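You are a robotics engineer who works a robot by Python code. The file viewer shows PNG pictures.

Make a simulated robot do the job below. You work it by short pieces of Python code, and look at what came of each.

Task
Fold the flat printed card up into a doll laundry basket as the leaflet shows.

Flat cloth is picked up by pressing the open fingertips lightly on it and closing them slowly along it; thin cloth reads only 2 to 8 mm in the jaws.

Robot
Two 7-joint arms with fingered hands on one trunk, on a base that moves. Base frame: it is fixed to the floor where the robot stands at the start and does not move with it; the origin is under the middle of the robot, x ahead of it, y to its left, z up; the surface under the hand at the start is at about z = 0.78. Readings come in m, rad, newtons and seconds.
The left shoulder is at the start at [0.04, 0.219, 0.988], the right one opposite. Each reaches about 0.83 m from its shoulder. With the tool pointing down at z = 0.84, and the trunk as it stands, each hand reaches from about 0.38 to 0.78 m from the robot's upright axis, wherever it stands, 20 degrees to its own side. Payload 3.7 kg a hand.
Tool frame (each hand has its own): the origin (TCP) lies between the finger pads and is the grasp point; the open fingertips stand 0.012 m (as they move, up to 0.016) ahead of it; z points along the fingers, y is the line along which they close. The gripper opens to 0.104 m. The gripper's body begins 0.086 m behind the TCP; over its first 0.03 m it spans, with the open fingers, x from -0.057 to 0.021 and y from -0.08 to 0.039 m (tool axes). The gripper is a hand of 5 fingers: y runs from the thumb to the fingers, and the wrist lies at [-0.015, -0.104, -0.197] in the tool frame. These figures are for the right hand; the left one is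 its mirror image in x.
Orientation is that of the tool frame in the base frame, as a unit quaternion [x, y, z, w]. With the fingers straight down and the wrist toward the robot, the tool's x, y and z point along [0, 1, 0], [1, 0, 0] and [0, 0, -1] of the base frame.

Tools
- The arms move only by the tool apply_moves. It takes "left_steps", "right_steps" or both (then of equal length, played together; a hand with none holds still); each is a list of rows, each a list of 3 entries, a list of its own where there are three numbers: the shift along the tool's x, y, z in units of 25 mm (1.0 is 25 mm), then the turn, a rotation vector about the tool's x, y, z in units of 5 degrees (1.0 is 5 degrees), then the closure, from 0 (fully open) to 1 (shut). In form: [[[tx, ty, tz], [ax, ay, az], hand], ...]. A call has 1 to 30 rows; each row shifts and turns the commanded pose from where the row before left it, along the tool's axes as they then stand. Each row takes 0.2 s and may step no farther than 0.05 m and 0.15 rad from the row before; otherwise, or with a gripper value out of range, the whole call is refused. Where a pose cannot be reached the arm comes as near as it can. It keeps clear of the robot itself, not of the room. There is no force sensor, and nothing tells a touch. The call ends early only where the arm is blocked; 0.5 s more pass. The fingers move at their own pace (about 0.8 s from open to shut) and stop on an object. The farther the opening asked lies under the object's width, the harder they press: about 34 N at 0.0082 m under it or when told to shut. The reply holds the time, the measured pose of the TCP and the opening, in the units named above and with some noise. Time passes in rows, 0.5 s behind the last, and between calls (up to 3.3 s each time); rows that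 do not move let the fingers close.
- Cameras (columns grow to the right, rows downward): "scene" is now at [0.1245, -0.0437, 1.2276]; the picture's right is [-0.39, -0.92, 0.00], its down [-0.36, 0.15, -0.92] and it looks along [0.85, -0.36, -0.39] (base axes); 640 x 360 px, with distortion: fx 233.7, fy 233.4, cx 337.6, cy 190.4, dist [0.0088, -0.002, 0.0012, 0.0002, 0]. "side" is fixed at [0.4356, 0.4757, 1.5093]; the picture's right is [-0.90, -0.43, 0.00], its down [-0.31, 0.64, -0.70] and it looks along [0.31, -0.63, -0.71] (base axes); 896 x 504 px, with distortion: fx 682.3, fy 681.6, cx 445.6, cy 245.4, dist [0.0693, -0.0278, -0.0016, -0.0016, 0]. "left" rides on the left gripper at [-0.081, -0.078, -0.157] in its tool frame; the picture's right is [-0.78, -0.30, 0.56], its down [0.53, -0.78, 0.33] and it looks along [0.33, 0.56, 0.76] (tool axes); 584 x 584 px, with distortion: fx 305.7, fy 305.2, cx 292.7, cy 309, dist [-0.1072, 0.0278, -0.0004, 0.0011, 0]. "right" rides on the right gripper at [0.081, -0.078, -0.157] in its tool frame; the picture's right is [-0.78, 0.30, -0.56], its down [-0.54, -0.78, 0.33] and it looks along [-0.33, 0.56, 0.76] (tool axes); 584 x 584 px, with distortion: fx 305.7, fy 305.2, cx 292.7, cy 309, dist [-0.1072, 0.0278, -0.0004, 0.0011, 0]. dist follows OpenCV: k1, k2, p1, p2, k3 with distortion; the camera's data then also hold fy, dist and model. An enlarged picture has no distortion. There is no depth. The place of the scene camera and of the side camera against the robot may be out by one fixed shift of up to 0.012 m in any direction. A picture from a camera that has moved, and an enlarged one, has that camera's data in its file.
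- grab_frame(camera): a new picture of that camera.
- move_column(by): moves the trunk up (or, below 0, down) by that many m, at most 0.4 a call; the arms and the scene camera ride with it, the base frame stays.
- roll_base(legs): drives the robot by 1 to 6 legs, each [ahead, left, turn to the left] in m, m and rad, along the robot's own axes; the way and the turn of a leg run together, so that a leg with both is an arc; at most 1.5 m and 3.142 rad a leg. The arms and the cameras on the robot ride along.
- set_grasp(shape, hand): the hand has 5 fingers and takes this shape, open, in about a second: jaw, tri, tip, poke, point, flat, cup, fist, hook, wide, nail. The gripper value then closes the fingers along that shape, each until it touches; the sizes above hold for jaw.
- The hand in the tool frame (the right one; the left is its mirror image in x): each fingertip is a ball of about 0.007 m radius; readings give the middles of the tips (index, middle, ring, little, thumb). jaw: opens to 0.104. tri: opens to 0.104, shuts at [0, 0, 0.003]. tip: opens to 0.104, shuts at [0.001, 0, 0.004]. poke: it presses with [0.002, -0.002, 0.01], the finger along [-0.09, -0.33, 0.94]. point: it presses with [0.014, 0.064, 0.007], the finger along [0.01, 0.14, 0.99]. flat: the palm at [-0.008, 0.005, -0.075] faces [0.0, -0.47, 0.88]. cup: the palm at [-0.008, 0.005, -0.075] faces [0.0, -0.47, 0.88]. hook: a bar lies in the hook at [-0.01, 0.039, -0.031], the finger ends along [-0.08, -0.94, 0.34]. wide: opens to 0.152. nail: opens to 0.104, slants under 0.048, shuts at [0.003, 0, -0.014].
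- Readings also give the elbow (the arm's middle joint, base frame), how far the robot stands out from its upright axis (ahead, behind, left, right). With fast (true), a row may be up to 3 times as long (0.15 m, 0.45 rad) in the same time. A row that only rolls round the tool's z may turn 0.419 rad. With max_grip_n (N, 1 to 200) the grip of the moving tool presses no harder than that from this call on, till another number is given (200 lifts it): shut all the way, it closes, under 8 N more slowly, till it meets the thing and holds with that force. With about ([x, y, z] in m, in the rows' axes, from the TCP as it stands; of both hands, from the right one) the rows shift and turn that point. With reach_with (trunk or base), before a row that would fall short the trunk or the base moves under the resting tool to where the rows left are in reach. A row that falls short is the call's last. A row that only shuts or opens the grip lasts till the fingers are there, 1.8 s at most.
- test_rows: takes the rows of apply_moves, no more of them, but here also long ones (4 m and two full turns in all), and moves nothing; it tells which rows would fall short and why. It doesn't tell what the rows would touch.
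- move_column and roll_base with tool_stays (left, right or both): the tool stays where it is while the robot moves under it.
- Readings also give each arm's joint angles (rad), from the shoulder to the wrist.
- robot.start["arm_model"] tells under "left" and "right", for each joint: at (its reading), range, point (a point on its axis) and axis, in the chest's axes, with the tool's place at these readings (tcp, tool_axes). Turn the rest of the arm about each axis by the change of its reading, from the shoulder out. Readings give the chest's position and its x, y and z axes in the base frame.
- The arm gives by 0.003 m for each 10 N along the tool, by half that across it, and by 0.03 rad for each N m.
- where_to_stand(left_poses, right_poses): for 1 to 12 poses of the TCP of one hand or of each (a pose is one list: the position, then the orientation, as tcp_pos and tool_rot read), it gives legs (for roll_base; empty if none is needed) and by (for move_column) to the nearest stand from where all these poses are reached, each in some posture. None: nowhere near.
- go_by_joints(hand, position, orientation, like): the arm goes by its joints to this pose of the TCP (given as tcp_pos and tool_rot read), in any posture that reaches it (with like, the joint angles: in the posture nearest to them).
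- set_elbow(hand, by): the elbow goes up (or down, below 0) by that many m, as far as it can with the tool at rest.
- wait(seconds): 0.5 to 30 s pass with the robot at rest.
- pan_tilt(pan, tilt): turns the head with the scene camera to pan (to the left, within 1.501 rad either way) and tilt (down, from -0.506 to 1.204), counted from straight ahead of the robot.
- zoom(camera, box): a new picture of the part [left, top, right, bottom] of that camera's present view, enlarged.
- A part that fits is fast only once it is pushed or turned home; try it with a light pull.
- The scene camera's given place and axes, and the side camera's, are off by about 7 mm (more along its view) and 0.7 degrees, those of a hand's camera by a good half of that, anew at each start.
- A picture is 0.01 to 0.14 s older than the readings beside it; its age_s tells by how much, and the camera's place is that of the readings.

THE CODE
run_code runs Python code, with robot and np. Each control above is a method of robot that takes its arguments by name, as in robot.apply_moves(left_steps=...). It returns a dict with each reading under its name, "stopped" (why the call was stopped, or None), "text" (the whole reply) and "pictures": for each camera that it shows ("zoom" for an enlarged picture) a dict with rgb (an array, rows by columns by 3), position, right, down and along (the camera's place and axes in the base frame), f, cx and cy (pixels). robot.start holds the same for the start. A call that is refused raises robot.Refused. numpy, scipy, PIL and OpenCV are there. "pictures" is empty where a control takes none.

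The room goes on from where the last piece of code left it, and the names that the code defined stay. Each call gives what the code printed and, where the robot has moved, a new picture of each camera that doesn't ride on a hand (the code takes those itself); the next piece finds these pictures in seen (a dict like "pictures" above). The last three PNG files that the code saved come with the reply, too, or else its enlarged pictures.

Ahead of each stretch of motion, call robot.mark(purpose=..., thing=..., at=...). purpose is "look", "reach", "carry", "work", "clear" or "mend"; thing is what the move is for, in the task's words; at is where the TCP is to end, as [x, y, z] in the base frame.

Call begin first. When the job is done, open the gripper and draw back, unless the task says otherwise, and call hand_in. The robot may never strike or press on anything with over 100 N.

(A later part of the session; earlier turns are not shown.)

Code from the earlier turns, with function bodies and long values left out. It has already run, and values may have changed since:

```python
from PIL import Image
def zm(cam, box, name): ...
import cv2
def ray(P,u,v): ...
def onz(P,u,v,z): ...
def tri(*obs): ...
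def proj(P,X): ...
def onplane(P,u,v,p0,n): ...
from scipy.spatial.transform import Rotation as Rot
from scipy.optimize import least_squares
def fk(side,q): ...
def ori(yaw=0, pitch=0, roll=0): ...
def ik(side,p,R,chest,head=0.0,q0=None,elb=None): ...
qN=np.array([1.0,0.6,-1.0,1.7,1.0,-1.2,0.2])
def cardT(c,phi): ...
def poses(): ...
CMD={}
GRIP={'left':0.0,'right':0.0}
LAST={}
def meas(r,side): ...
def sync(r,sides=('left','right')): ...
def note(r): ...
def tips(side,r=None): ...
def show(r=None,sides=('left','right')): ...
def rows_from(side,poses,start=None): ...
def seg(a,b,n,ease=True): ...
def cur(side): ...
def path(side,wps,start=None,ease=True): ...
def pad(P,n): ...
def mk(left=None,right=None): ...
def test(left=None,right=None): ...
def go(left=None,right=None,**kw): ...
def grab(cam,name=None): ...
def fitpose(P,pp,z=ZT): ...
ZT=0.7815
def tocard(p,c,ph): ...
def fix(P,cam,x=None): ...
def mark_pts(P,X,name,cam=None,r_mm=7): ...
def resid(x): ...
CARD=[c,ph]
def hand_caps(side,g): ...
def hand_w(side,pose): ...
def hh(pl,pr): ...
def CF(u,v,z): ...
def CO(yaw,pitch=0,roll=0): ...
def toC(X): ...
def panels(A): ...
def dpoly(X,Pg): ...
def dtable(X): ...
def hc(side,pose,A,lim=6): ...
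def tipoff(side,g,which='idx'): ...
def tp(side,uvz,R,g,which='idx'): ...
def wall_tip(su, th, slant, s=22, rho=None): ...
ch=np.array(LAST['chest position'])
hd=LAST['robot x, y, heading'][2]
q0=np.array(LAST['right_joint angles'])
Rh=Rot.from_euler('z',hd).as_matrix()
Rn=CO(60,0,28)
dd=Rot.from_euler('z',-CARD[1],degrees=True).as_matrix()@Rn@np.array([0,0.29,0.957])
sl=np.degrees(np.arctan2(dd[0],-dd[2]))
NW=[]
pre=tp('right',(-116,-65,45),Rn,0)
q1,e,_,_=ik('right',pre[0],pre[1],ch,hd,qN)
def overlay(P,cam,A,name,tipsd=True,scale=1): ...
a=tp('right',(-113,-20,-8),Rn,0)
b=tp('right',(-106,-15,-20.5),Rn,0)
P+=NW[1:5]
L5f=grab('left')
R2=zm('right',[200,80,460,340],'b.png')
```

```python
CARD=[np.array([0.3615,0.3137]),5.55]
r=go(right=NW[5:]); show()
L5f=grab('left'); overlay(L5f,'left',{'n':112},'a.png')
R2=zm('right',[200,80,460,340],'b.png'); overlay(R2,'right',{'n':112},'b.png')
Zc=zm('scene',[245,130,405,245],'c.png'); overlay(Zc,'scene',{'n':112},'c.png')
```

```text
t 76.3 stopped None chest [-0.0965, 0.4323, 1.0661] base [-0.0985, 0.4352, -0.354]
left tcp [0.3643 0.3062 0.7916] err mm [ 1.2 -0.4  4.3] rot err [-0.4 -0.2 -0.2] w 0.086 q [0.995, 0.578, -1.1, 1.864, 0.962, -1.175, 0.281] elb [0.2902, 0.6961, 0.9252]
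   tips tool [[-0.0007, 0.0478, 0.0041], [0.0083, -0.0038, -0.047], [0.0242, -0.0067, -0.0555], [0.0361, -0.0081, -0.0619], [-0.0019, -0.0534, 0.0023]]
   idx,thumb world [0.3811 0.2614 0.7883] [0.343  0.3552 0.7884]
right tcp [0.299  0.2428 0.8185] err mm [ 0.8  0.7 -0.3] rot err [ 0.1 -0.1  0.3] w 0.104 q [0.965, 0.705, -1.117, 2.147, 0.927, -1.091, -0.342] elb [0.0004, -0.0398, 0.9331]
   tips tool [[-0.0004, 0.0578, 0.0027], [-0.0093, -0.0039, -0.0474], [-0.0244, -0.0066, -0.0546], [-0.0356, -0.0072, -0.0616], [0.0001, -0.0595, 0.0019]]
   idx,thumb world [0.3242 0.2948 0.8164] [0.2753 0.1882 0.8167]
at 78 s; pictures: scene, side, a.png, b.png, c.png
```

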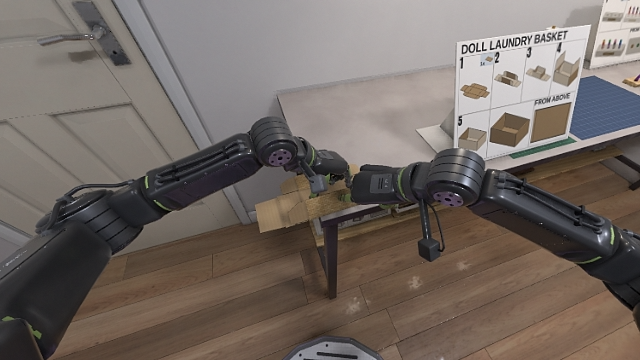

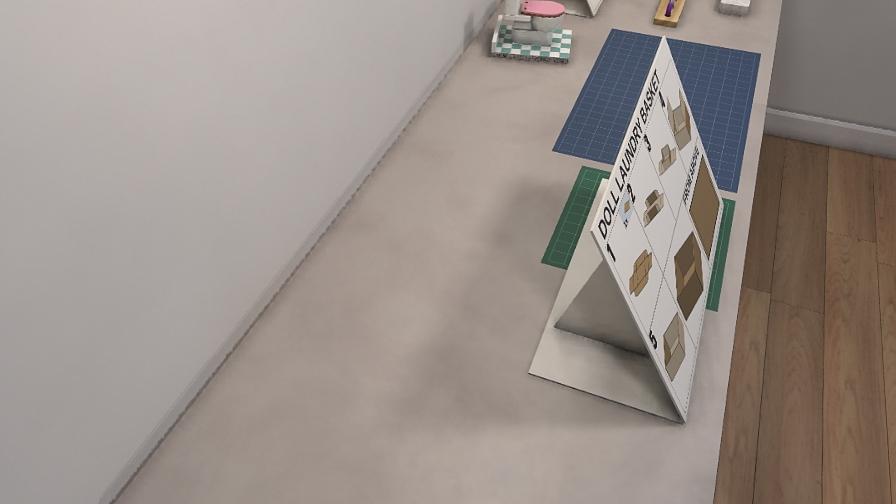

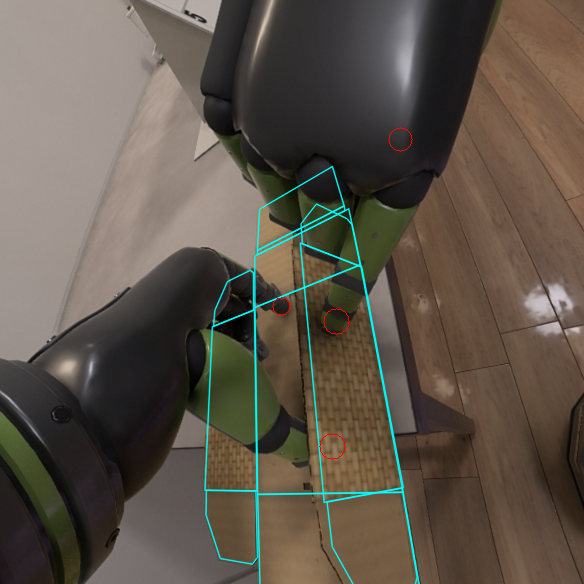

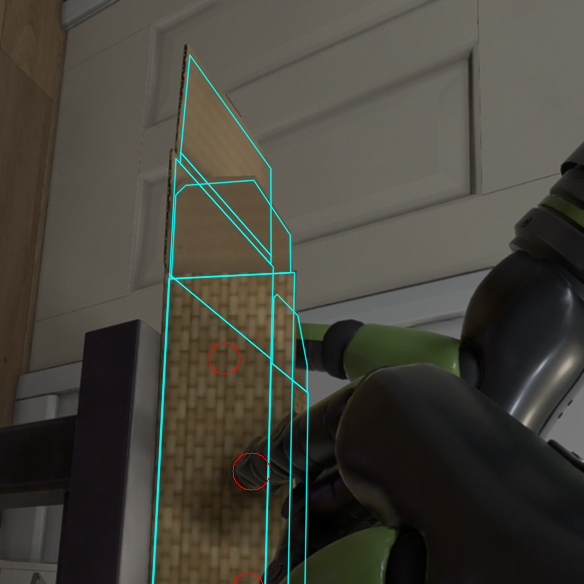

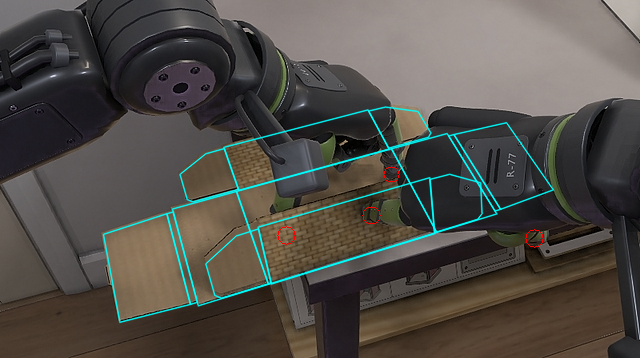

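```python
robot.mark(purpose='clear', thing='near side wall of the card', at=list(map(float,tp('right',(-78,-25,45),Rn,0)[0])))
r=go(right=path('right',[(*tp('right',(-78,-25,45),Rn,0),5)])); show()
L5f=grab('left'); overlay(L5f,'left',{'n':90},'a.png')
Zc=zm('scene',[245,130,405,245],'c.png'); overlay(Zc,'scene',{'n':90},'c.png')
```

```text
t 79.3 stopped None chest [-0.0964, 0.4321, 1.0661] base [-0.0985, 0.4352, -0.354]
left tcp [0.3643 0.3061 0.7914] err mm [ 1.2 -0.5  4.1] rot err [-0.3 -0.2 -0.2] w 0.0841 q [0.995, 0.578, -1.1, 1.864, 0.962, -1.176, 0.281] elb [0.2902, 0.6961, 0.9252]
   tips tool [[-0.0007, 0.0478, 0.0041], [0.0083, -0.0038, -0.047], [0.0242, -0.0067, -0.0555], [0.0361, -0.0081, -0.0619], [-0.0019, -0.0534, 0.0023]]
   idx,thumb world [0.3811 0.2613 0.788 ] [0.343  0.3551 0.7883]
right tcp [0.2619 0.2296 0.8282] err mm [ 0.5  0.7 -0.1] rot err [ 0.1 -0.1  0.1] w 0.0964 q [0.939, 0.819, -1.087, 2.288, 0.942, -1.101, -0.304] elb [-0.0323, -0.0576, 0.9407]
   tips tool [[0.0014, 0.0578, 0.0017], [-0.0093, -0.0039, -0.0474], [-0.0244, -0.0066, -0.0546], [-0.0356, -0.0072, -0.0616], [0.0001, -0.0595, 0.0019]]
   idx,thumb world [0.2854 0.2824 0.8262] [0.2381 0.1751 0.8263]
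at 80 s; pictures: scene, side, a.png, c.png
```

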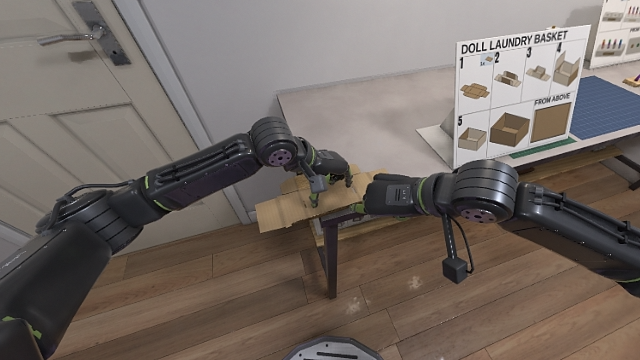

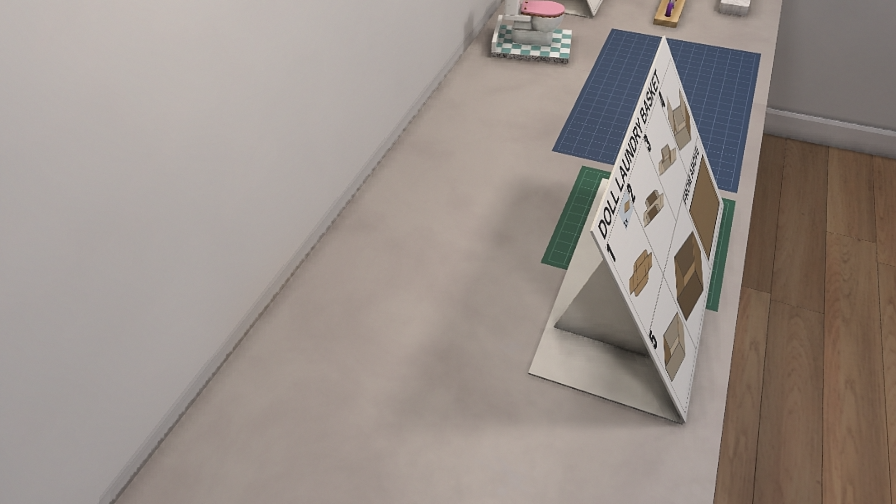

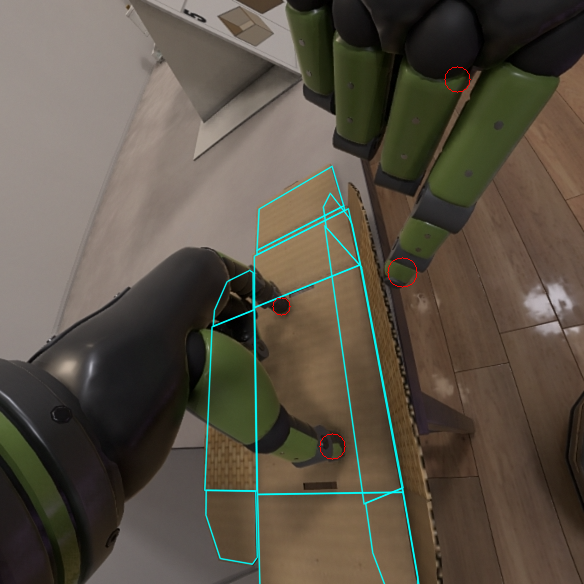

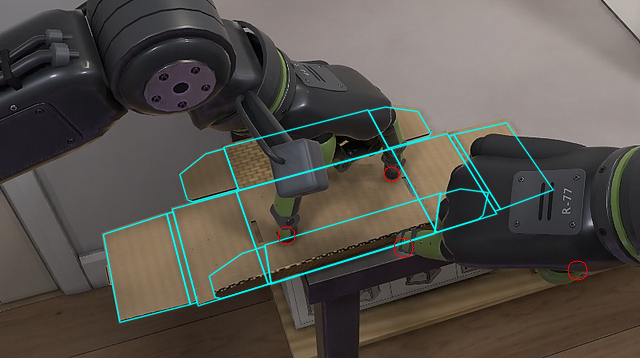

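```python
Z=zm('left',[320,170,520,370],'a.png')
R2=zm('right',[230,200,400,370],'b.png')
Q=fix(L5f,'left')
for th in (45,50,55,60,65):
    Pg=panels({'n':th})['n']; print(th, proj(Q,np.array([CF(*p) for p in Pg[2:]])).round(0).tolist(), hc('right',(*meas(LAST,'right'),0),{'n':th},lim=15))
Z2=zm('left',[360,420,520,580],'c.png')
```

```text
45 [[473.0, 494.0], [395.0, 213.0]] {'n': ('idx3', 3.8)}
50 [[462.0, 496.0], [388.0, 212.0]] {'n': ('idx3', -0.1)}
55 [[451.0, 497.0], [380.0, 212.0]] {'n': ('idx3', -2.5)}
60 [[438.0, 499.0], [372.0, 212.0]] {'n': ('idx3', -1.7)}
65 [[426.0, 500.0], [363.0, 213.0]] {'n': ('idx3', 1.7)}
at 83 s; pictures: a.png, b.png, c.png
```

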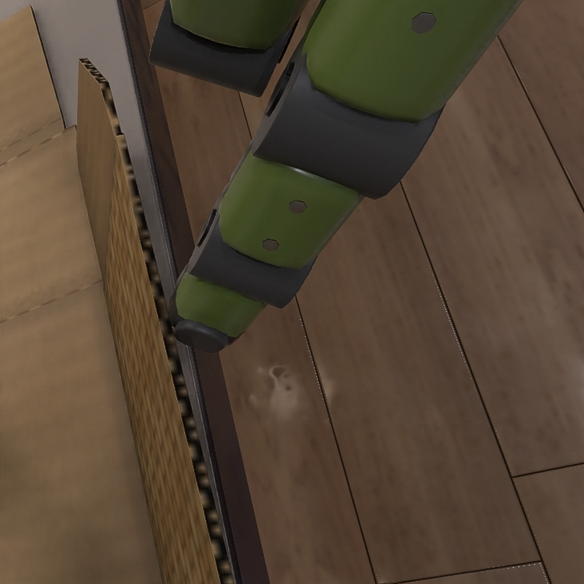

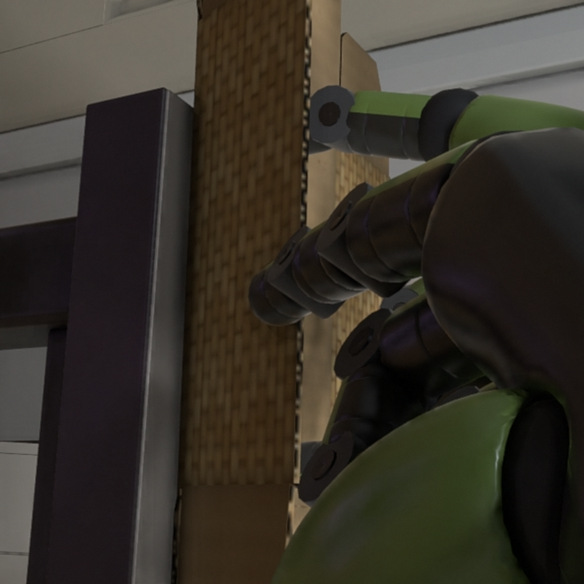

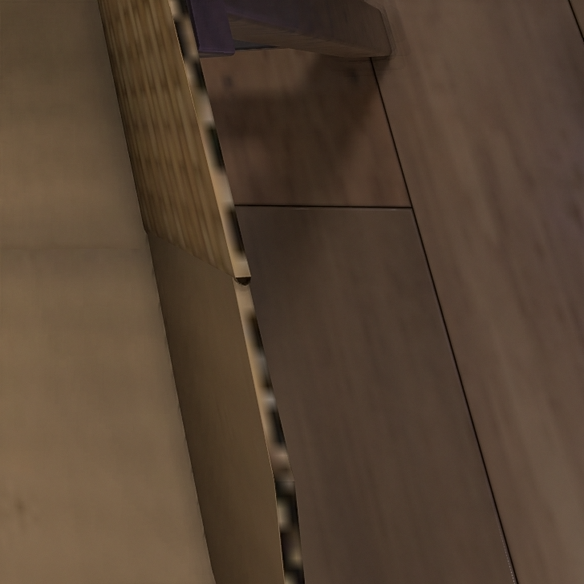

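```python
r=go(right=path('right',[(*tp('right',(-92,-18,22),Rn,0),3),(*tp('right',(-101,-15,6),Rn,0),3)])); show(sides=['right'])
L5f=grab('left','a.png')
Q=fix(L5f,'left')
for th in (20,25,30,35,40,45,50,55,60):
    Pg=panels({'n':th})['n']; print(th, proj(Q,np.array([CF(*p) for p in Pg[2:]])).round(0).tolist(), hc('right',(*meas(LAST,'right'),0),{'n':th},lim=15))
Z2=zm('left',[380,420,540,580],'c.png')
```

```text
t 86.2 stopped None chest [-0.0965, 0.4321, 1.0661] base [-0.0985, 0.4352, -0.354]
right tcp [0.2379 0.2363 0.7896] err mm [ 0.4 -0.3  0.3] rot err [ 0.1 -0.1  0.1] w 0.0964 q [0.819, 0.846, -1.134, 2.335, 0.789, -1.047, -0.272] elb [-0.0554, -0.0565, 0.9222]
   tips tool [[0.0003, 0.0582, 0.0016], [-0.0093, -0.0039, -0.0474], [-0.0244, -0.0066, -0.0546], [-0.0356, -0.0072, -0.0616], [0.0001, -0.0595, 0.0019]]
   idx,thumb world [0.2624 0.2891 0.7882] [0.2141 0.1818 0.7877]
20 [[510.0, 486.0], [425.0, 223.0]] {'n': ('idx3', 3.3)}
25 [[505.0, 488.0], [420.0, 220.0]] {'n': ('idx3', 6.8)}
30 [[499.0, 489.0], [415.0, 218.0]] {'n': ('idx3', 10.6)}
35 [[491.0, 491.0], [409.0, 216.0]] {'n': ('idx3', 14.5)}
40 [[483.0, 493.0], [402.0, 214.0]] {}
45 [[473.0, 494.0], [395.0, 213.0]] {}
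50 [[462.0, 496.0], [388.0, 212.0]] {}
55 [[451.0, 498.0], [380.0, 212.0]] {}
60 [[438.0, 499.0], [372.0, 213.0]] {}
at 87 s; pictures: scene, side, a.png, c.png
```

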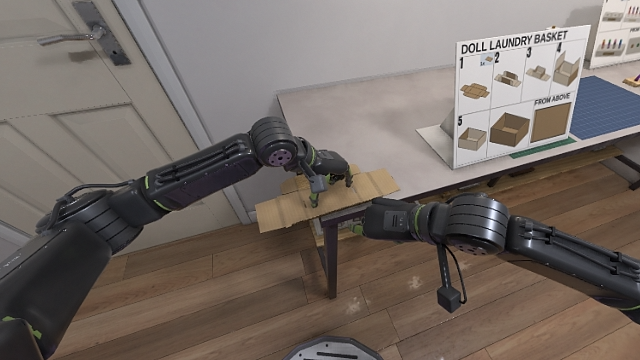

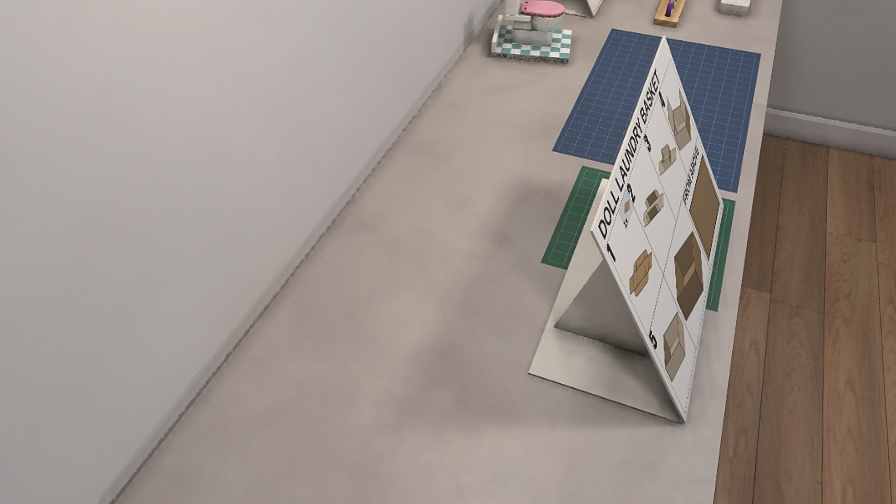

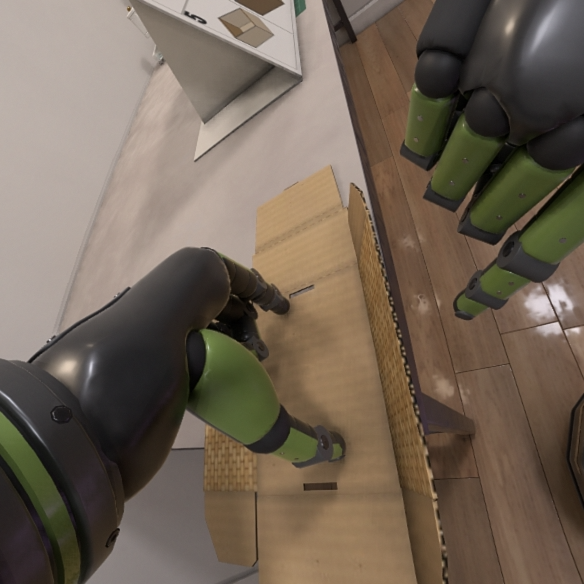

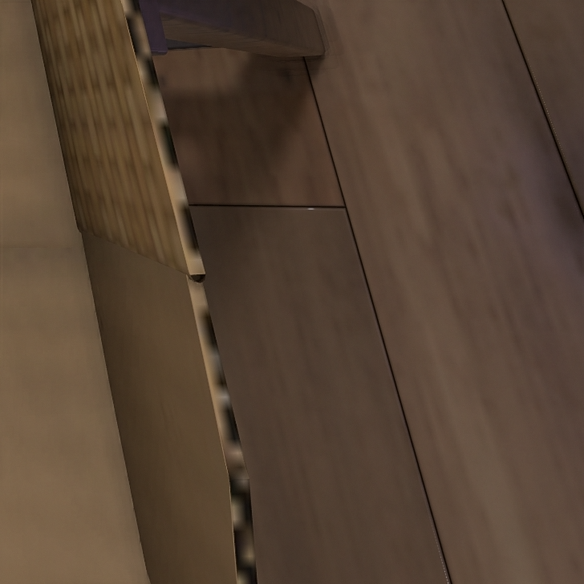

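```python
pL,RL=CMD['left']; ip=np.array([0,0.048,0.004])
piv=pL+RL@ip
RL2=CO(-94,-1.5,0)
Lp=[]
for s in (0.15,0.45,0.8,1.0):
    R=RL@Rot.from_rotvec(Rot.from_matrix(RL.T@RL2).as_rotvec()*s).as_matrix()
    R=R@Rot.from_euler('x',1.2*np.sin(np.pi*s),degrees=True).as_matrix()
    Lp.append((piv-R@ip+[0,0,0.0007*s],R,GRIP['left']))
print(toC(piv), toC(Lp[-1][0]), toC(Lp[-1][0]+Lp[-1][1]@np.array([0,-0.057,0.002])))
Lfin=(Lp[-1][0]+[0,0,0.003],Lp[-1][1],0.1)
NW2=[]
for th in (45,60,75,90,104,116,127,136,143,148):
    u,z=wall_tip(-1,th,sl,s=17,rho=np.interp(th,[57,100],[33,34]))
    pose=tp('right',(u,-20,z),Rn,0); NW2.append(pose)
    print(th,np.round([u,z],1),hc('right',pose,{'n':th}),hh(Lfin,pose),hc('left',Lfin,{'n':th+4},lim=10))
test(left=Lp+[Lp[-1]]*8,right=[cur('right')]*2+NW2)
```

```text
[ 14.2229 -53.4057   2.219 ] [17.5628 -5.6435  8.1741] [21.5412 51.2504  7.6669]
45 [-81.1  15.3] {'n': ('idx2', 1.5)} (75, 'palm', 'lit') {'floor': ('idx3', 0.6), 'eR': ('idx3', 4.9), 'table': ('idx3', 2.1)}
60 [-71.2  23.4] {'n': ('idx3', 1.2)} (64, 'palm', 'lit') {'floor': ('idx3', 0.6), 'eR': ('idx3', 4.9), 'table': ('idx3', 2.1)}
75 [-63.1  29.5] {'n': ('idx3', 0.0)} (56, 'palm', 'lit') {'floor': ('idx3', 0.6), 'eR': ('idx3', 4.9), 'table': ('idx3', 2.1)}
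90 [-54.8  33. ] {'n': ('idx3', -0.0)} (48, 'palm', 'lit') {'floor': ('idx3', 0.6), 'eR': ('idx3', 4.9), 'table': ('idx3', 2.1)}
104 [-46.3  34.1] {'n': ('idx3', -0.0)} (40, 'palm', 'lit') {'floor': ('idx3', 0.6), 'eR': ('idx3', 4.9), 'table': ('idx3', 2.1)}
116 [-39.1  33.2] {'n': ('idx3', 0.0)} (34, 'palm', 'lit') {'floor': ('idx3', 0.6), 'eR': ('idx3', 4.9), 'table': ('idx3', 2.1)}
127 [-32.7  31.1] {'n': ('idx3', 0.0)} (28, 'idx1', 'lit') {'floor': ('idx3', 0.6), 'eR': ('idx3', 4.9), 'table': ('idx3', 2.1)}
136 [-27.9  28.4] {'n': ('idx3', 0.0)} (23, 'idx1', 'lit') {'floor': ('idx3', 0.6), 'eR': ('idx3', 4.9), 'table': ('idx3', 2.1)}
143 [-24.5  25.9] {'n': ('idx3', 0.0)} (20, 'idx1', 'lit') {'floor': ('idx3', 0.6), 'n': ('idx2', 8.0), 'eR': ('idx3', 4.9), 'table': ('idx3', 2.1)}
148 [-22.3  23.8] {'n': ('idx3', 0.0)} (18, 'idx1', 'lit') {'floor': ('idx3', 0.6), 'n': ('idx2', 6.0), 'nR': ('idx2', 10.0), 'eR': ('idx3', 4.9), 'table': ('idx3', 2.1)}
every row is in reach
left fingertips at the last pose, as now bent (base frame): [[0.38, 0.262, 0.782], [0.388, 0.313, 0.836], [0.404, 0.317, 0.845], [0.415, 0.318, 0.851], [0.376, 0.364, 0.788]]
right fingertips at the last pose, as now bent (base frame): [[0.341, 0.291, 0.805], [0.302, 0.241, 0.852], [0.309, 0.235, 0.867], [0.315, 0.231, 0.878], [0.292, 0.184, 0.805]]
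at 89 s; pictures: scene, side
```

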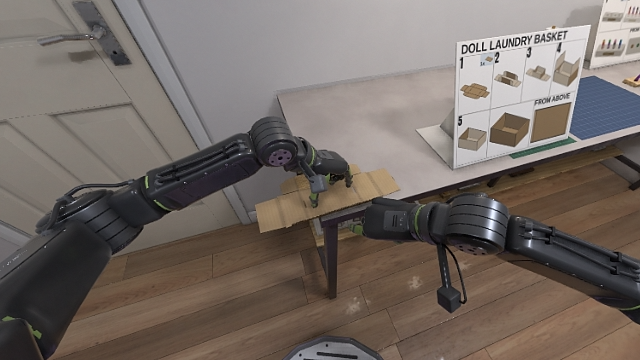

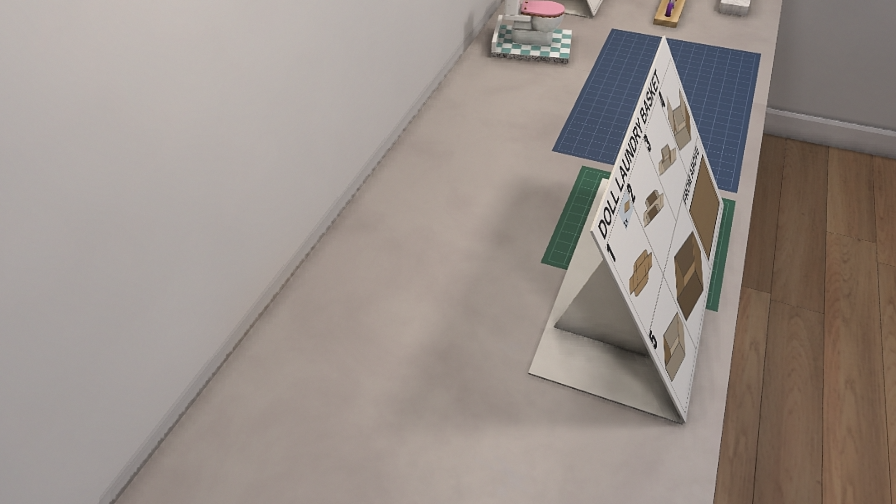

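```python
robot.mark(purpose='work', thing='near side wall of the card', at=list(map(float,NW2[-2][0])))
r=go(left=Lp,right=[cur('right')]*1+NW2[:-1]); show()
L5f=grab('left'); overlay(L5f,'left',{'n':146},'a.png')
Zc=zm('scene',[245,130,405,245],'c.png'); overlay(Zc,'scene',{'n':146},'c.png')
```

```text
t 91.6 stopped None chest [-0.0962, 0.4322, 1.0661] base [-0.0985, 0.4352, -0.354]
left tcp [0.3815 0.3091 0.792 ] err mm [ 2.  -0.7  2.3] rot err [-0.9 -0.7  0.4] w 0.0921 q [1.056, 0.562, -1.093, 1.672, 1.29, -1.157, -0.246] elb [0.2994, 0.6862, 0.9369]
   tips tool [[0.0, 0.0497, 0.0056], [0.0083, -0.0038, -0.047], [0.0242, -0.0067, -0.0555], [0.0361, -0.0081, -0.0619], [-0.0002, -0.0573, 0.0025]]
   idx,thumb world [0.3833 0.2595 0.7859] [0.3794 0.3664 0.7901]
right tcp [0.3132 0.2394 0.8087] err mm [-0.9  0.4 -0.5] rot err [ 0.2 -0.1  0.3] w 0.1006 q [0.96, 0.684, -1.121, 2.082, 0.934, -1.061, -0.387] elb [0.0089, -0.032, 0.9256]
   tips tool [[0.0, 0.0558, 0.0026], [-0.0093, -0.0039, -0.0474], [-0.0244, -0.0066, -0.0546], [-0.0356, -0.0072, -0.0616], [0.0001, -0.0592, 0.0015]]
   idx,thumb world [0.3372 0.2898 0.8066] [0.2895 0.1852 0.8071]
at 92 s; pictures: scene, side, a.png, c.png
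```

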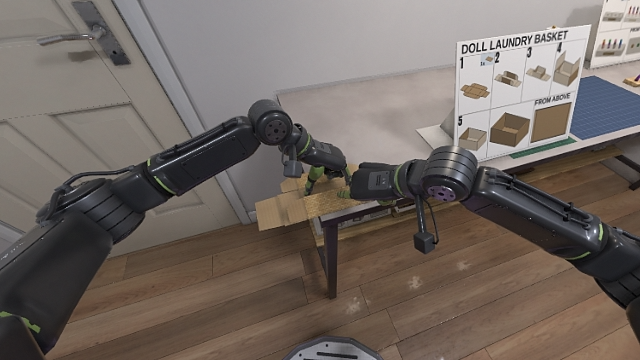

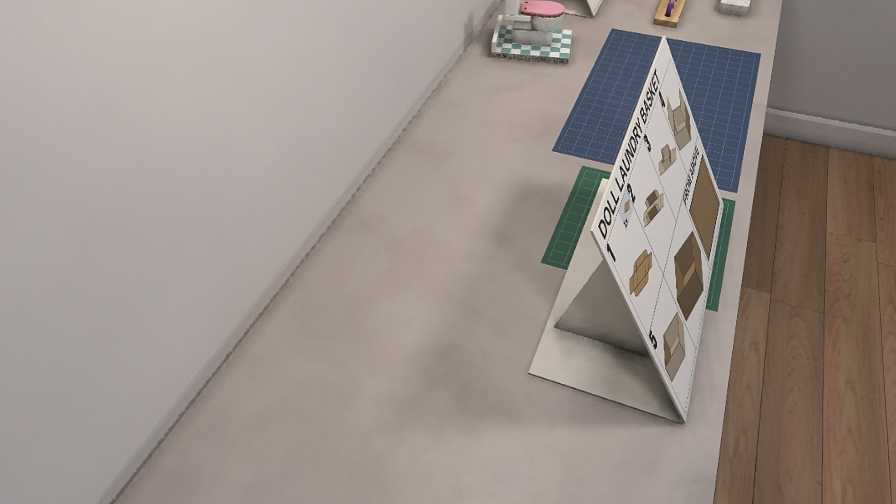

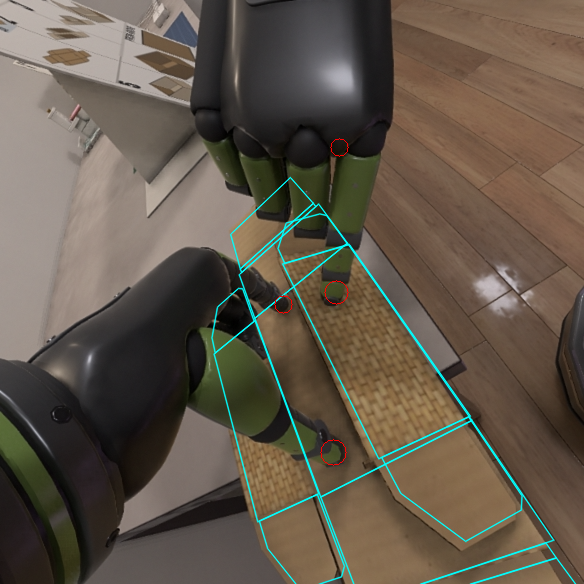

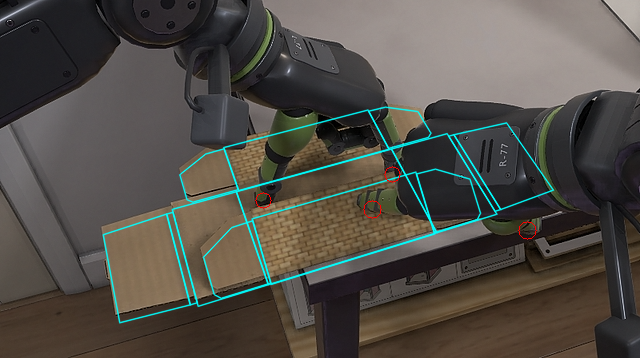

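```python
robot.mark(purpose='clear', thing='near side wall of the card', at=list(map(float,tp('right',(-77,-25,45),Rn,0)[0])))
r=go(right=[NW2[6],NW2[4],tp('right',(-60,-22,38),Rn,0),tp('right',(-72,-24,42),Rn,0),tp('right',(-77,-25,45),Rn,0)]); show(sides=['right'])
L5=zm('left',[220,180,584,584],'a.png')
Zc=zm('scene',[245,130,405,245],'c.png')
```

```text
t 93.7 stopped None chest [-0.0973, 0.4315, 1.068] base [-0.0985, 0.4352, -0.354]
right tcp [0.263  0.2297 0.8273] err mm [ 0.6  0.7 -1. ] rot err [ 0.1 -0.1  0.1] w 0.1038 q [0.934, 0.813, -1.082, 2.283, 0.939, -1.103, -0.307] elb [-0.0302, -0.0585, 0.9368]
   tips tool [[-0.0002, 0.0589, 0.0017], [-0.0093, -0.0039, -0.0474], [-0.0244, -0.0066, -0.0546], [-0.0356, -0.0072, -0.0616], [-0.0001, -0.0592, 0.0016]]
   idx,thumb world [0.2882 0.283  0.826 ] [0.2393 0.1754 0.8258]
at 94 s; pictures: scene, side, a.png, c.png
```

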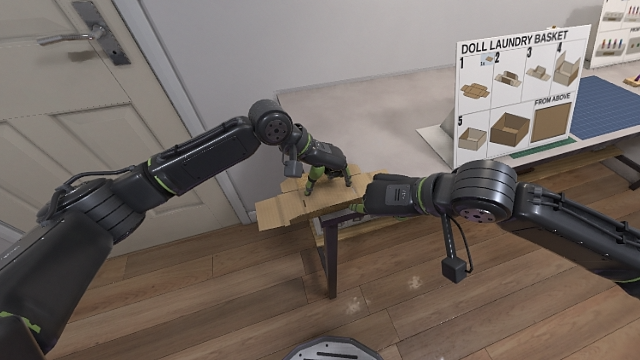

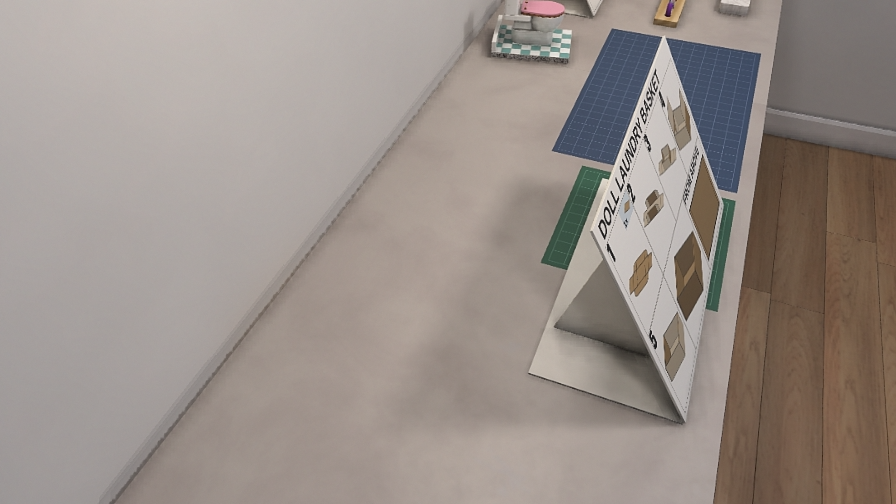

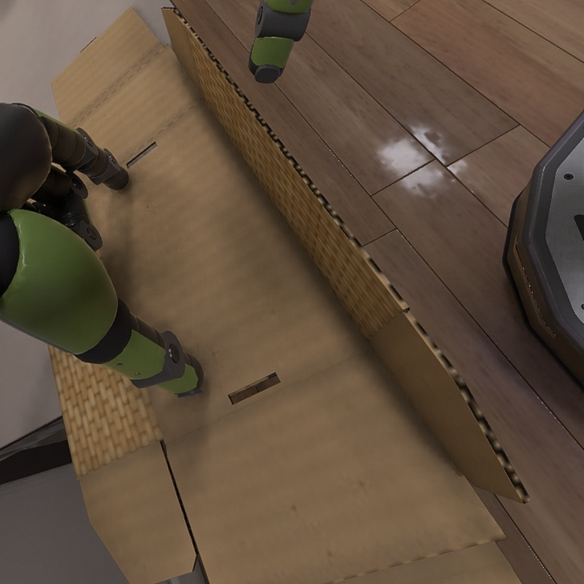

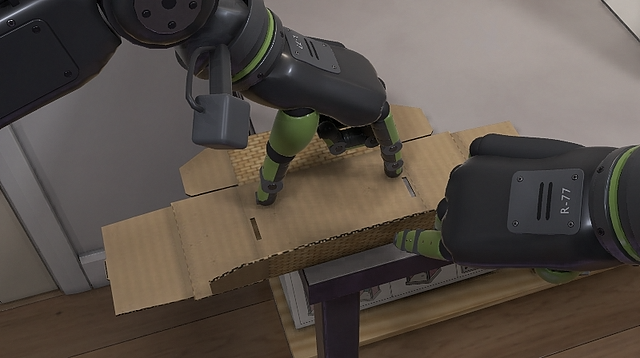

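```python
def fitall(obs,A,free,posefree=True,dz=False):
    # obs: (cam,P,panel,vertex or (u,v,z),uv)
    def f(x):
        B=dict(A); B.update(dict(zip(free,x[3:]))); Pn=panels(B); T=cardT([x[0]/1000,x[1]/1000,ZT],x[2]); out=[]
        for cam,P,pan,vx,uv in obs:
            Q=fix(P,cam); X=T(*(Pn[pan][vx] if pan else vx)); d=np.linalg.norm(X-Q['position'])
            out+=list((proj(Q,X)[0]-uv)/Q['f']*d*1000)
        w=0.02 if posefree else 100
        return np.r_[out,w*(x[0]-CARD[0][0]*1000),w*(x[1]-CARD[0][1]*1000),w*(x[2]-CARD[1])]
    s=least_squares(f,np.r_[CARD[0]*1000,CARD[1],[A.get(k,0) for k in free]])
    print('pose',s.x[:3],dict(zip(free,np.round(s.x[3:],1).tolist())),'res',np.round(s.fun[:-3],1))
    return [s.x[:2]/1000,s.x[2]],dict(zip(free,s.x[3:]))
o=[('left',L5,None,(0,63,0),(254,388)),('left',L5,None,(0,-63,0),(142,154)),('left',L5,None,(46.5,66.5,0),(163,441)),('left',L5,None,(-46.5,119.5,0),(505,539)),('left',L5,'n',2,(405,310)),('left',L5,'nL',3,(525,498)),('left',L5,'nR',3,(168,8)),('left',L5,None,(-40.4,-174,0),(132,7))]
CARD,a=fitall(o,{'n':80},['n'])
```

```text
pose [361.8042 314.6511   4.0571] {'n': 72.5} res [-0.1 -0.   1.   1.2  0.4 -0.1 -0.4 -0.9  1.5 -0.2 -0.8  0.1 -0.9  1.6  1.5 -0. ]
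at 94 s; pictures: none, as the robot has not moved
```

```python
Rn=CO(61,0,28)
NW3=[]
for th in (80,95,110,124,137,148,157,163):
    u,z=wall_tip(-1,th,sl,s=17,rho=33)
    pose=tp('right',(u,np.interp(th,[80,140],[-22,-14]),z),Rn,0); NW3.append(pose)
    print(th,np.round([u,z],1),hc('right',pose,{'n':th}),hh((*meas(LAST,'left'),0.1),pose),hc('left',(*meas(LAST,'left'),0.1),{'n':th+4},lim=10))
robot.mark(purpose='work', thing='near side wall of the card', at=list(map(float,NW3[-1][0])))
r=go(right=[tp('right',(-70,-24,37),Rn,0)]+NW3); show()
L5f=grab('left'); overlay(L5f,'left',{'n':166},'a.png')
R2=zm('right',[170,80,430,340],'b.png'); overlay(R2,'right',{'n':166},'b.png')
```

```text
80 [-60.4  30.4] {'n': ('idx3', 0.0)} (54, 'palm', 'lit') {'floor': ('idx3', 0.7), 'eR': ('idx3', 3.5), 'table': ('idx3', 2.2)}
95 [-51.8  32.8] {'n': ('idx3', 0.0)} (46, 'palm', 'lit') {'floor': ('idx3', 0.7), 'eR': ('idx3', 3.5), 'table': ('idx3', 2.2)}
110 [-43.   32.9] {'n': ('idx3', 0.0)} (37, 'palm', 'lit') {'floor': ('idx3', 0.7), 'eR': ('idx3', 3.5), 'table': ('idx3', 2.2)}
124 [-35.   30.9] {'n': ('idx3', 0.0)} (29, 'palm', 'lit') {'floor': ('idx3', 0.7), 'eR': ('idx3', 3.5), 'table': ('idx3', 2.2)}
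137 [-28.2  27.4] {'n': ('idx3', -0.0)} (23, 'palm', 'lit') {'floor': ('idx3', 0.7), 'eR': ('idx3', 3.5), 'table': ('idx3', 2.2)}
148 [-23.1  23.3] {'n': ('idx3', 0.0)} (18, 'idx1', 'lit') {'floor': ('idx3', 0.7), 'n': ('idx2', 9.2), 'eR': ('idx3', 3.5), 'table': ('idx3', 2.2)}
157 [-19.7  19.3] {'n': ('idx3', 0.0)} (14, 'idx1', 'lit') {'floor': ('idx3', 0.7), 'n': ('idx3', 7.4), 'eR': ('idx3', 3.5), 'table': ('idx3', 2.2)}
163 [-17.7  16.3] {'n': ('idx3', -0.0)} (13, 'idx1', 'lit') {'floor': ('idx3', 0.7), 'n': ('idx3', 7.1), 'nR': ('idx3', 9.6), 'eR': ('idx3', 3.5), 'table': ('idx3', 2.2)}
t 96.4 stopped None chest [-0.0974, 0.4323, 1.0671] base [-0.0985, 0.4352, -0.354]
left tcp [0.3824 0.3088 0.7925] err mm [ 2.9 -1.   2.8] rot err [-1.  -0.7  0.6] w 0.0923 q [1.056, 0.56, -1.094, 1.67, 1.288, -1.157, -0.244] elb [0.2994, 0.6862, 0.9369]
   tips tool [[0.0007, 0.0498, 0.0037], [0.0083, -0.0038, -0.047], [0.0242, -0.0067, -0.0555], [0.0361, -0.0081, -0.0619], [-0.0002, -0.0573, 0.0025]]
   idx,thumb world [0.385  0.2591 0.7884] [0.3801 0.3661 0.7904]
right tcp [0.3198 0.2487 0.8039] err mm [-0.   1.5  4.3] rot err [ 1.  -0.6  0.6] w 0.1024 q [0.944, 0.651, -1.126, 2.061, 0.895, -1.049, -0.372] elb [0.0142, -0.0264, 0.9202]
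   tips tool [[-0.001, 0.0587, 0.0024], [-0.0093, -0.0039, -0.0474], [-0.0244, -0.0066, -0.0546], [-0.0356, -0.0072, -0.0616], [-0.0001, -0.0592, 0.0016]]
   idx,thumb world [0.3458 0.3014 0.8034] [0.2962 0.1945 0.8014]
at 97 s; pictures: scene, side, a.png, b.png
```

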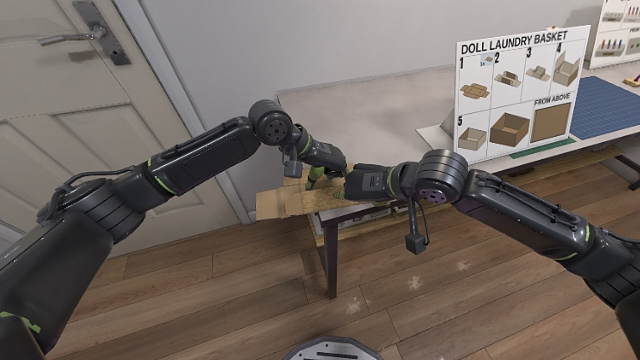

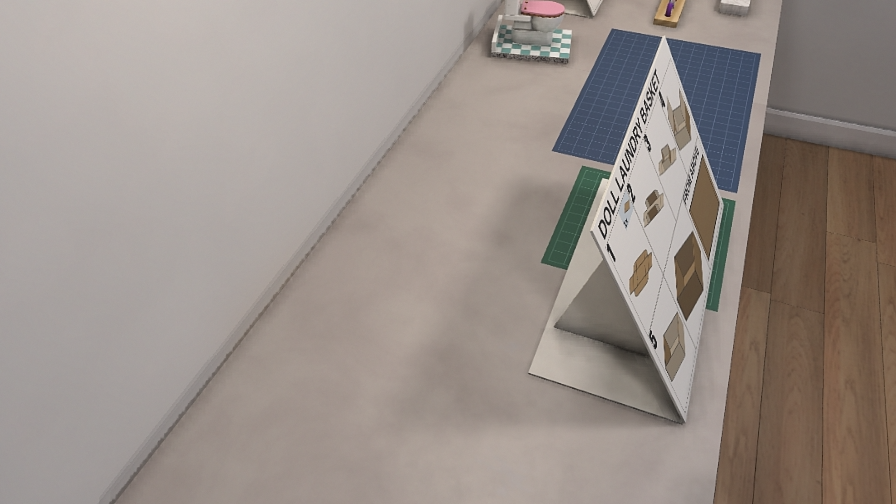

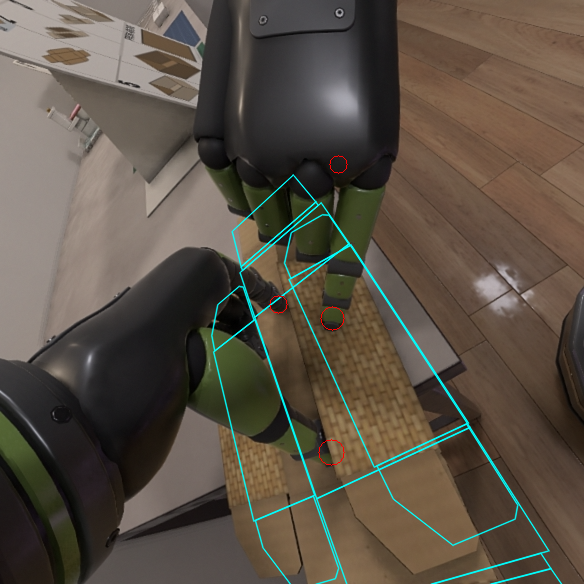

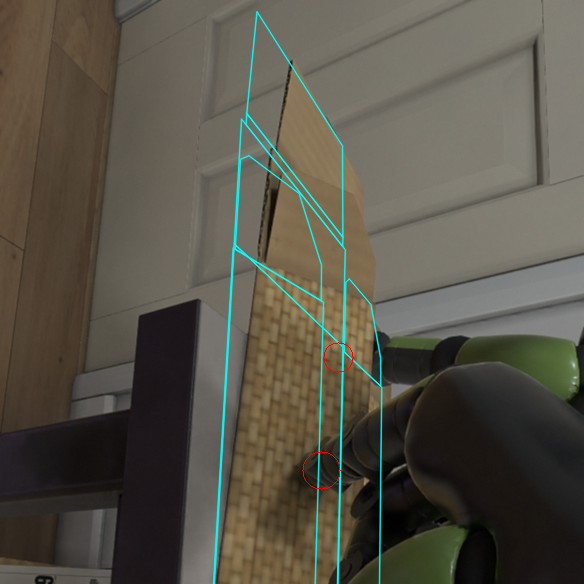

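```python
L5=zm('left',[200,200,584,584],'a.png')
Zc=zm('scene',[245,130,405,245],'b.png')
R2=zm('right',[170,80,430,340],'c.png')
```

```text
at 97 s; pictures: a.png, b.png, c.png
```

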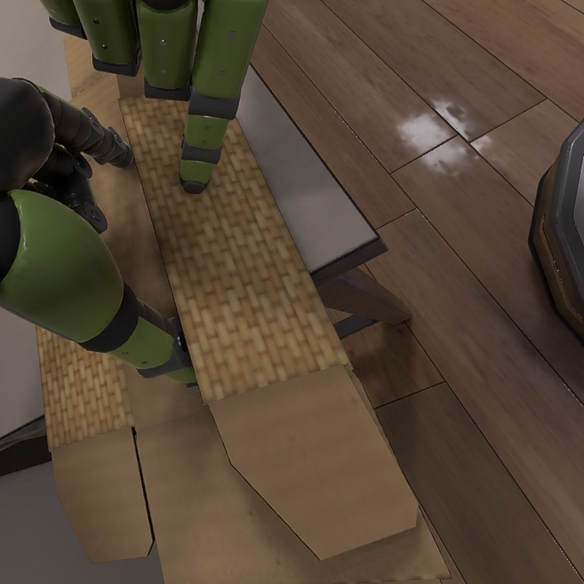

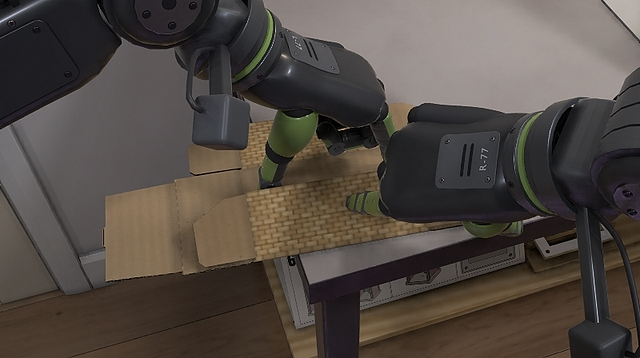

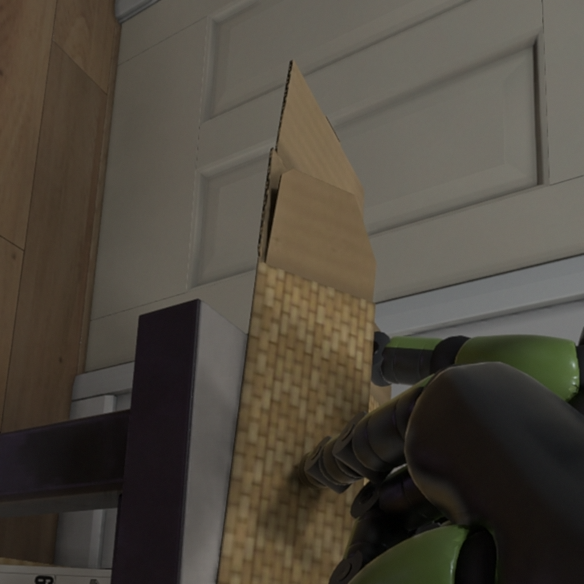

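```python
o=[('left',L5,None,(46.5,66.5,0),(133,428)),('left',L5,None,(97,65.5,0),(52,449)),('left',L5,None,(-46.5,119.5,0),(450,577)),('left',L5,'n',2,(204,403)),('left',L5,'n',3,(120,100)),('left',L5,'nL',3,(322,559)),
('scene',Zc,None,(-40.4,174,0),(106,281)),('scene',Zc,None,(40.4,174,0),(106,195)),('scene',Zc,'n',2,(245,193)),('right',R2,None,(-40.4,174,0),(292,60)),('right',R2,'n',2,(374,303))]
CARD,a=fitall(o,{'n':150},['n'])
print(toC(tips('right')[[0,4]]),toC(tips('left')[[0,4]]))
print('table corner',toC([0.3,0.348,0.78]), toC(onz(fix(L5,'left'),381,240,.78)), toC(onz(fix(L5,'left'),41,417,.78)))
```

```text
pose [372.1025 314.9385  -2.624 ] {'n': 141.6} res [ 0.4  1.1 -1.4  1.7 -1.4  0.1  2.7  0.3  1.4 -0.1 -1.6 -2.1  0.1  0.6  0.1  1.8 -0.4  3.5  2.   1.8 -0.  -1. ]
[[ -25.6056  -14.7601   21.9137]
 [ -70.3327 -123.8343   19.8702]] [[ 15.4779 -55.1932   6.922 ]
 [  5.5988  51.4416   8.943 ]]
table corner [-73.5405  29.7259  -1.5   ] [-75.0788  31.7691  -1.5   ] [101.8396  50.1065  -1.5   ]
at 97 s; pictures: none, as the robot has not moved
```

```python
Rf=CO(-90,-6,28)
def dirC(R): return Rot.from_euler('z',-CARD[1],degrees=True).as_matrix()@R@np.array([0,0.29,0.957])
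dd=dirC(Rf); slf=np.degrees(np.arctan2(-dd[0],-dd[2])); print(dd,slf)
Rnow=(*meas(LAST,'right'),0)
A0={'n':143}
ex=[(*tp('left',(30,-50,20),CO(-88,0,0),0.0),2),(*tp('left',(92,35,32),CO(-90,-4,18),0.0),4),(*tp('left',(115,62,4),Rf,0.0),3),(*tp('left',(108,62,-19),Rf,0.0),2)]
PL=path('left',ex,ease=False)
FW=[]
for th in (0,8,18,30,42,55,68,80,92,104,116,127,135,141):
    u,z=wall_tip(1,th,slf,s=17,rho=33)
    v=np.interp(th,[25,60,110],[62,48,14])
    R=CO(-90,-6,np.interp(th,[60,140],[28,22]))
    FW.append(tp('left',(u,v,z),R,0))
    print(th,np.round([u,v,z],1),hc('left',FW[-1],{'n':143,'f':th}),hh(FW[-1],Rnow),hc('right',Rnow,{'n':143,'f':th}))
for p in PL: print(toC(p[0]).round(0),hc('left',p,A0),hh(p,Rnow))
test(left=PL+FW)
```

```text
[-0.4611 -0.1884 -0.8671] 28.000000000000004
0 [ 97.2  62.  -20.1] {'f': ('idx2', -1.9), 'fL': ('idx2', -0.5)} (138, 'idx3', 'idx3') {'n': ('idx3', -1.9)}
8 [ 96.7  62.  -13.2] {'f': ('idx2', -1.9), 'fL': ('idx2', -0.7)} (136, 'idx3', 'idx3') {'n': ('idx3', -1.9)}
18 [94.8 62.  -4.7] {'f': ('idx2', -1.9), 'fL': ('idx2', -0.8)} (132, 'idx3', 'idx3') {'n': ('idx3', -1.9)}
30 [90.5 60.   4.9] {'f': ('idx2', -1.9), 'fL': ('idx2', -0.5)} (126, 'idx3', 'idx3') {'n': ('idx3', -1.9)}
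42 [84.4 55.2 13.3] {'f': ('idx2', -1.9), 'fL': ('idx2', 2.0)} (118, 'idx3', 'idx3') {'n': ('idx3', -1.9)}
55 [75.9 50.  20.8] {'f': ('idx2', -1.9), 'fL': ('idx2', 5.6)} (108, 'idx3', 'idx3') {'n': ('idx3', -1.9)}
68 [67.1 42.6 26.7] {'f': ('idx2', -1.4)} (96, 'idx3', 'idx3') {'n': ('idx3', -1.9)}
80 [60.4 34.4 30.4] {'f': ('idx3', 0.0)} (87, 'idx3', 'idx3') {'n': ('idx3', -1.9)}
92 [53.6 26.2 32.5] {'f': ('idx3', 0.0)} (77, 'idx3', 'idx3') {'n': ('idx3', -1.9)}
104 [46.5 18.1 33.1] {'f': ('idx3', 0.0)} (67, 'idx3', 'idx3') {'n': ('idx3', -1.9)}
116 [39.5 14.  32.3] {'f': ('idx3', -0.0)} (59, 'idx3', 'idx3') {'n': ('idx3', -1.9)}
127 [33.3 14.  30.3] {'f': ('idx3', -0.0)} (53, 'idx3', 'idx3') {'n': ('idx3', -1.9)}
135 [29.1 14.  28.1] {'f': ('idx3', -0.0)} (49, 'idx3', 'idx3') {'n': ('idx3', -1.9)}
141 [26.2 14.  26. ] {'f': ('idx3', -0.0)} (47, 'idx3', 'idx3') {'n': ('idx3', -1.9)}
[18.  2. 15.] {'floor': ('idx3', 5.3)} (23, 'idx1', 'lit')
[28.  8. 22.] {} (35, 'idx1', 'lit')
[44. 29. 26.] {} (59, 'idx3', 'idx3')
[61. 50. 30.] {} (74, 'idx3', 'idx3')
[77. 72. 34.] {} (94, 'idx3', 'idx3')
[94. 93. 38.] {} (115, 'idx3', 'idx3')
[102. 102.  29.] {} (126, 'idx3', 'idx3')
[110. 111.  20.] {} (137, 'idx3', 'idx3')
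[119. 119.  11.] {'table': ('idx3', 5.9)} (148, 'idx3', 'idx3')
[115. 119.  -0.] {'table': ('idx3', 5.0)} (147, 'idx3', 'idx3')
[112. 119. -12.] {'table': ('idx3', 5.4)} (147, 'idx3', 'idx3')
every row is in reach
left fingertips at the last pose, as now bent (base frame): [[0.398, 0.337, 0.804], [0.43, 0.384, 0.854], [0.448, 0.385, 0.857], [0.461, 0.385, 0.858], [0.408, 0.443, 0.817]]
at 97 s; pictures: scene, side
```

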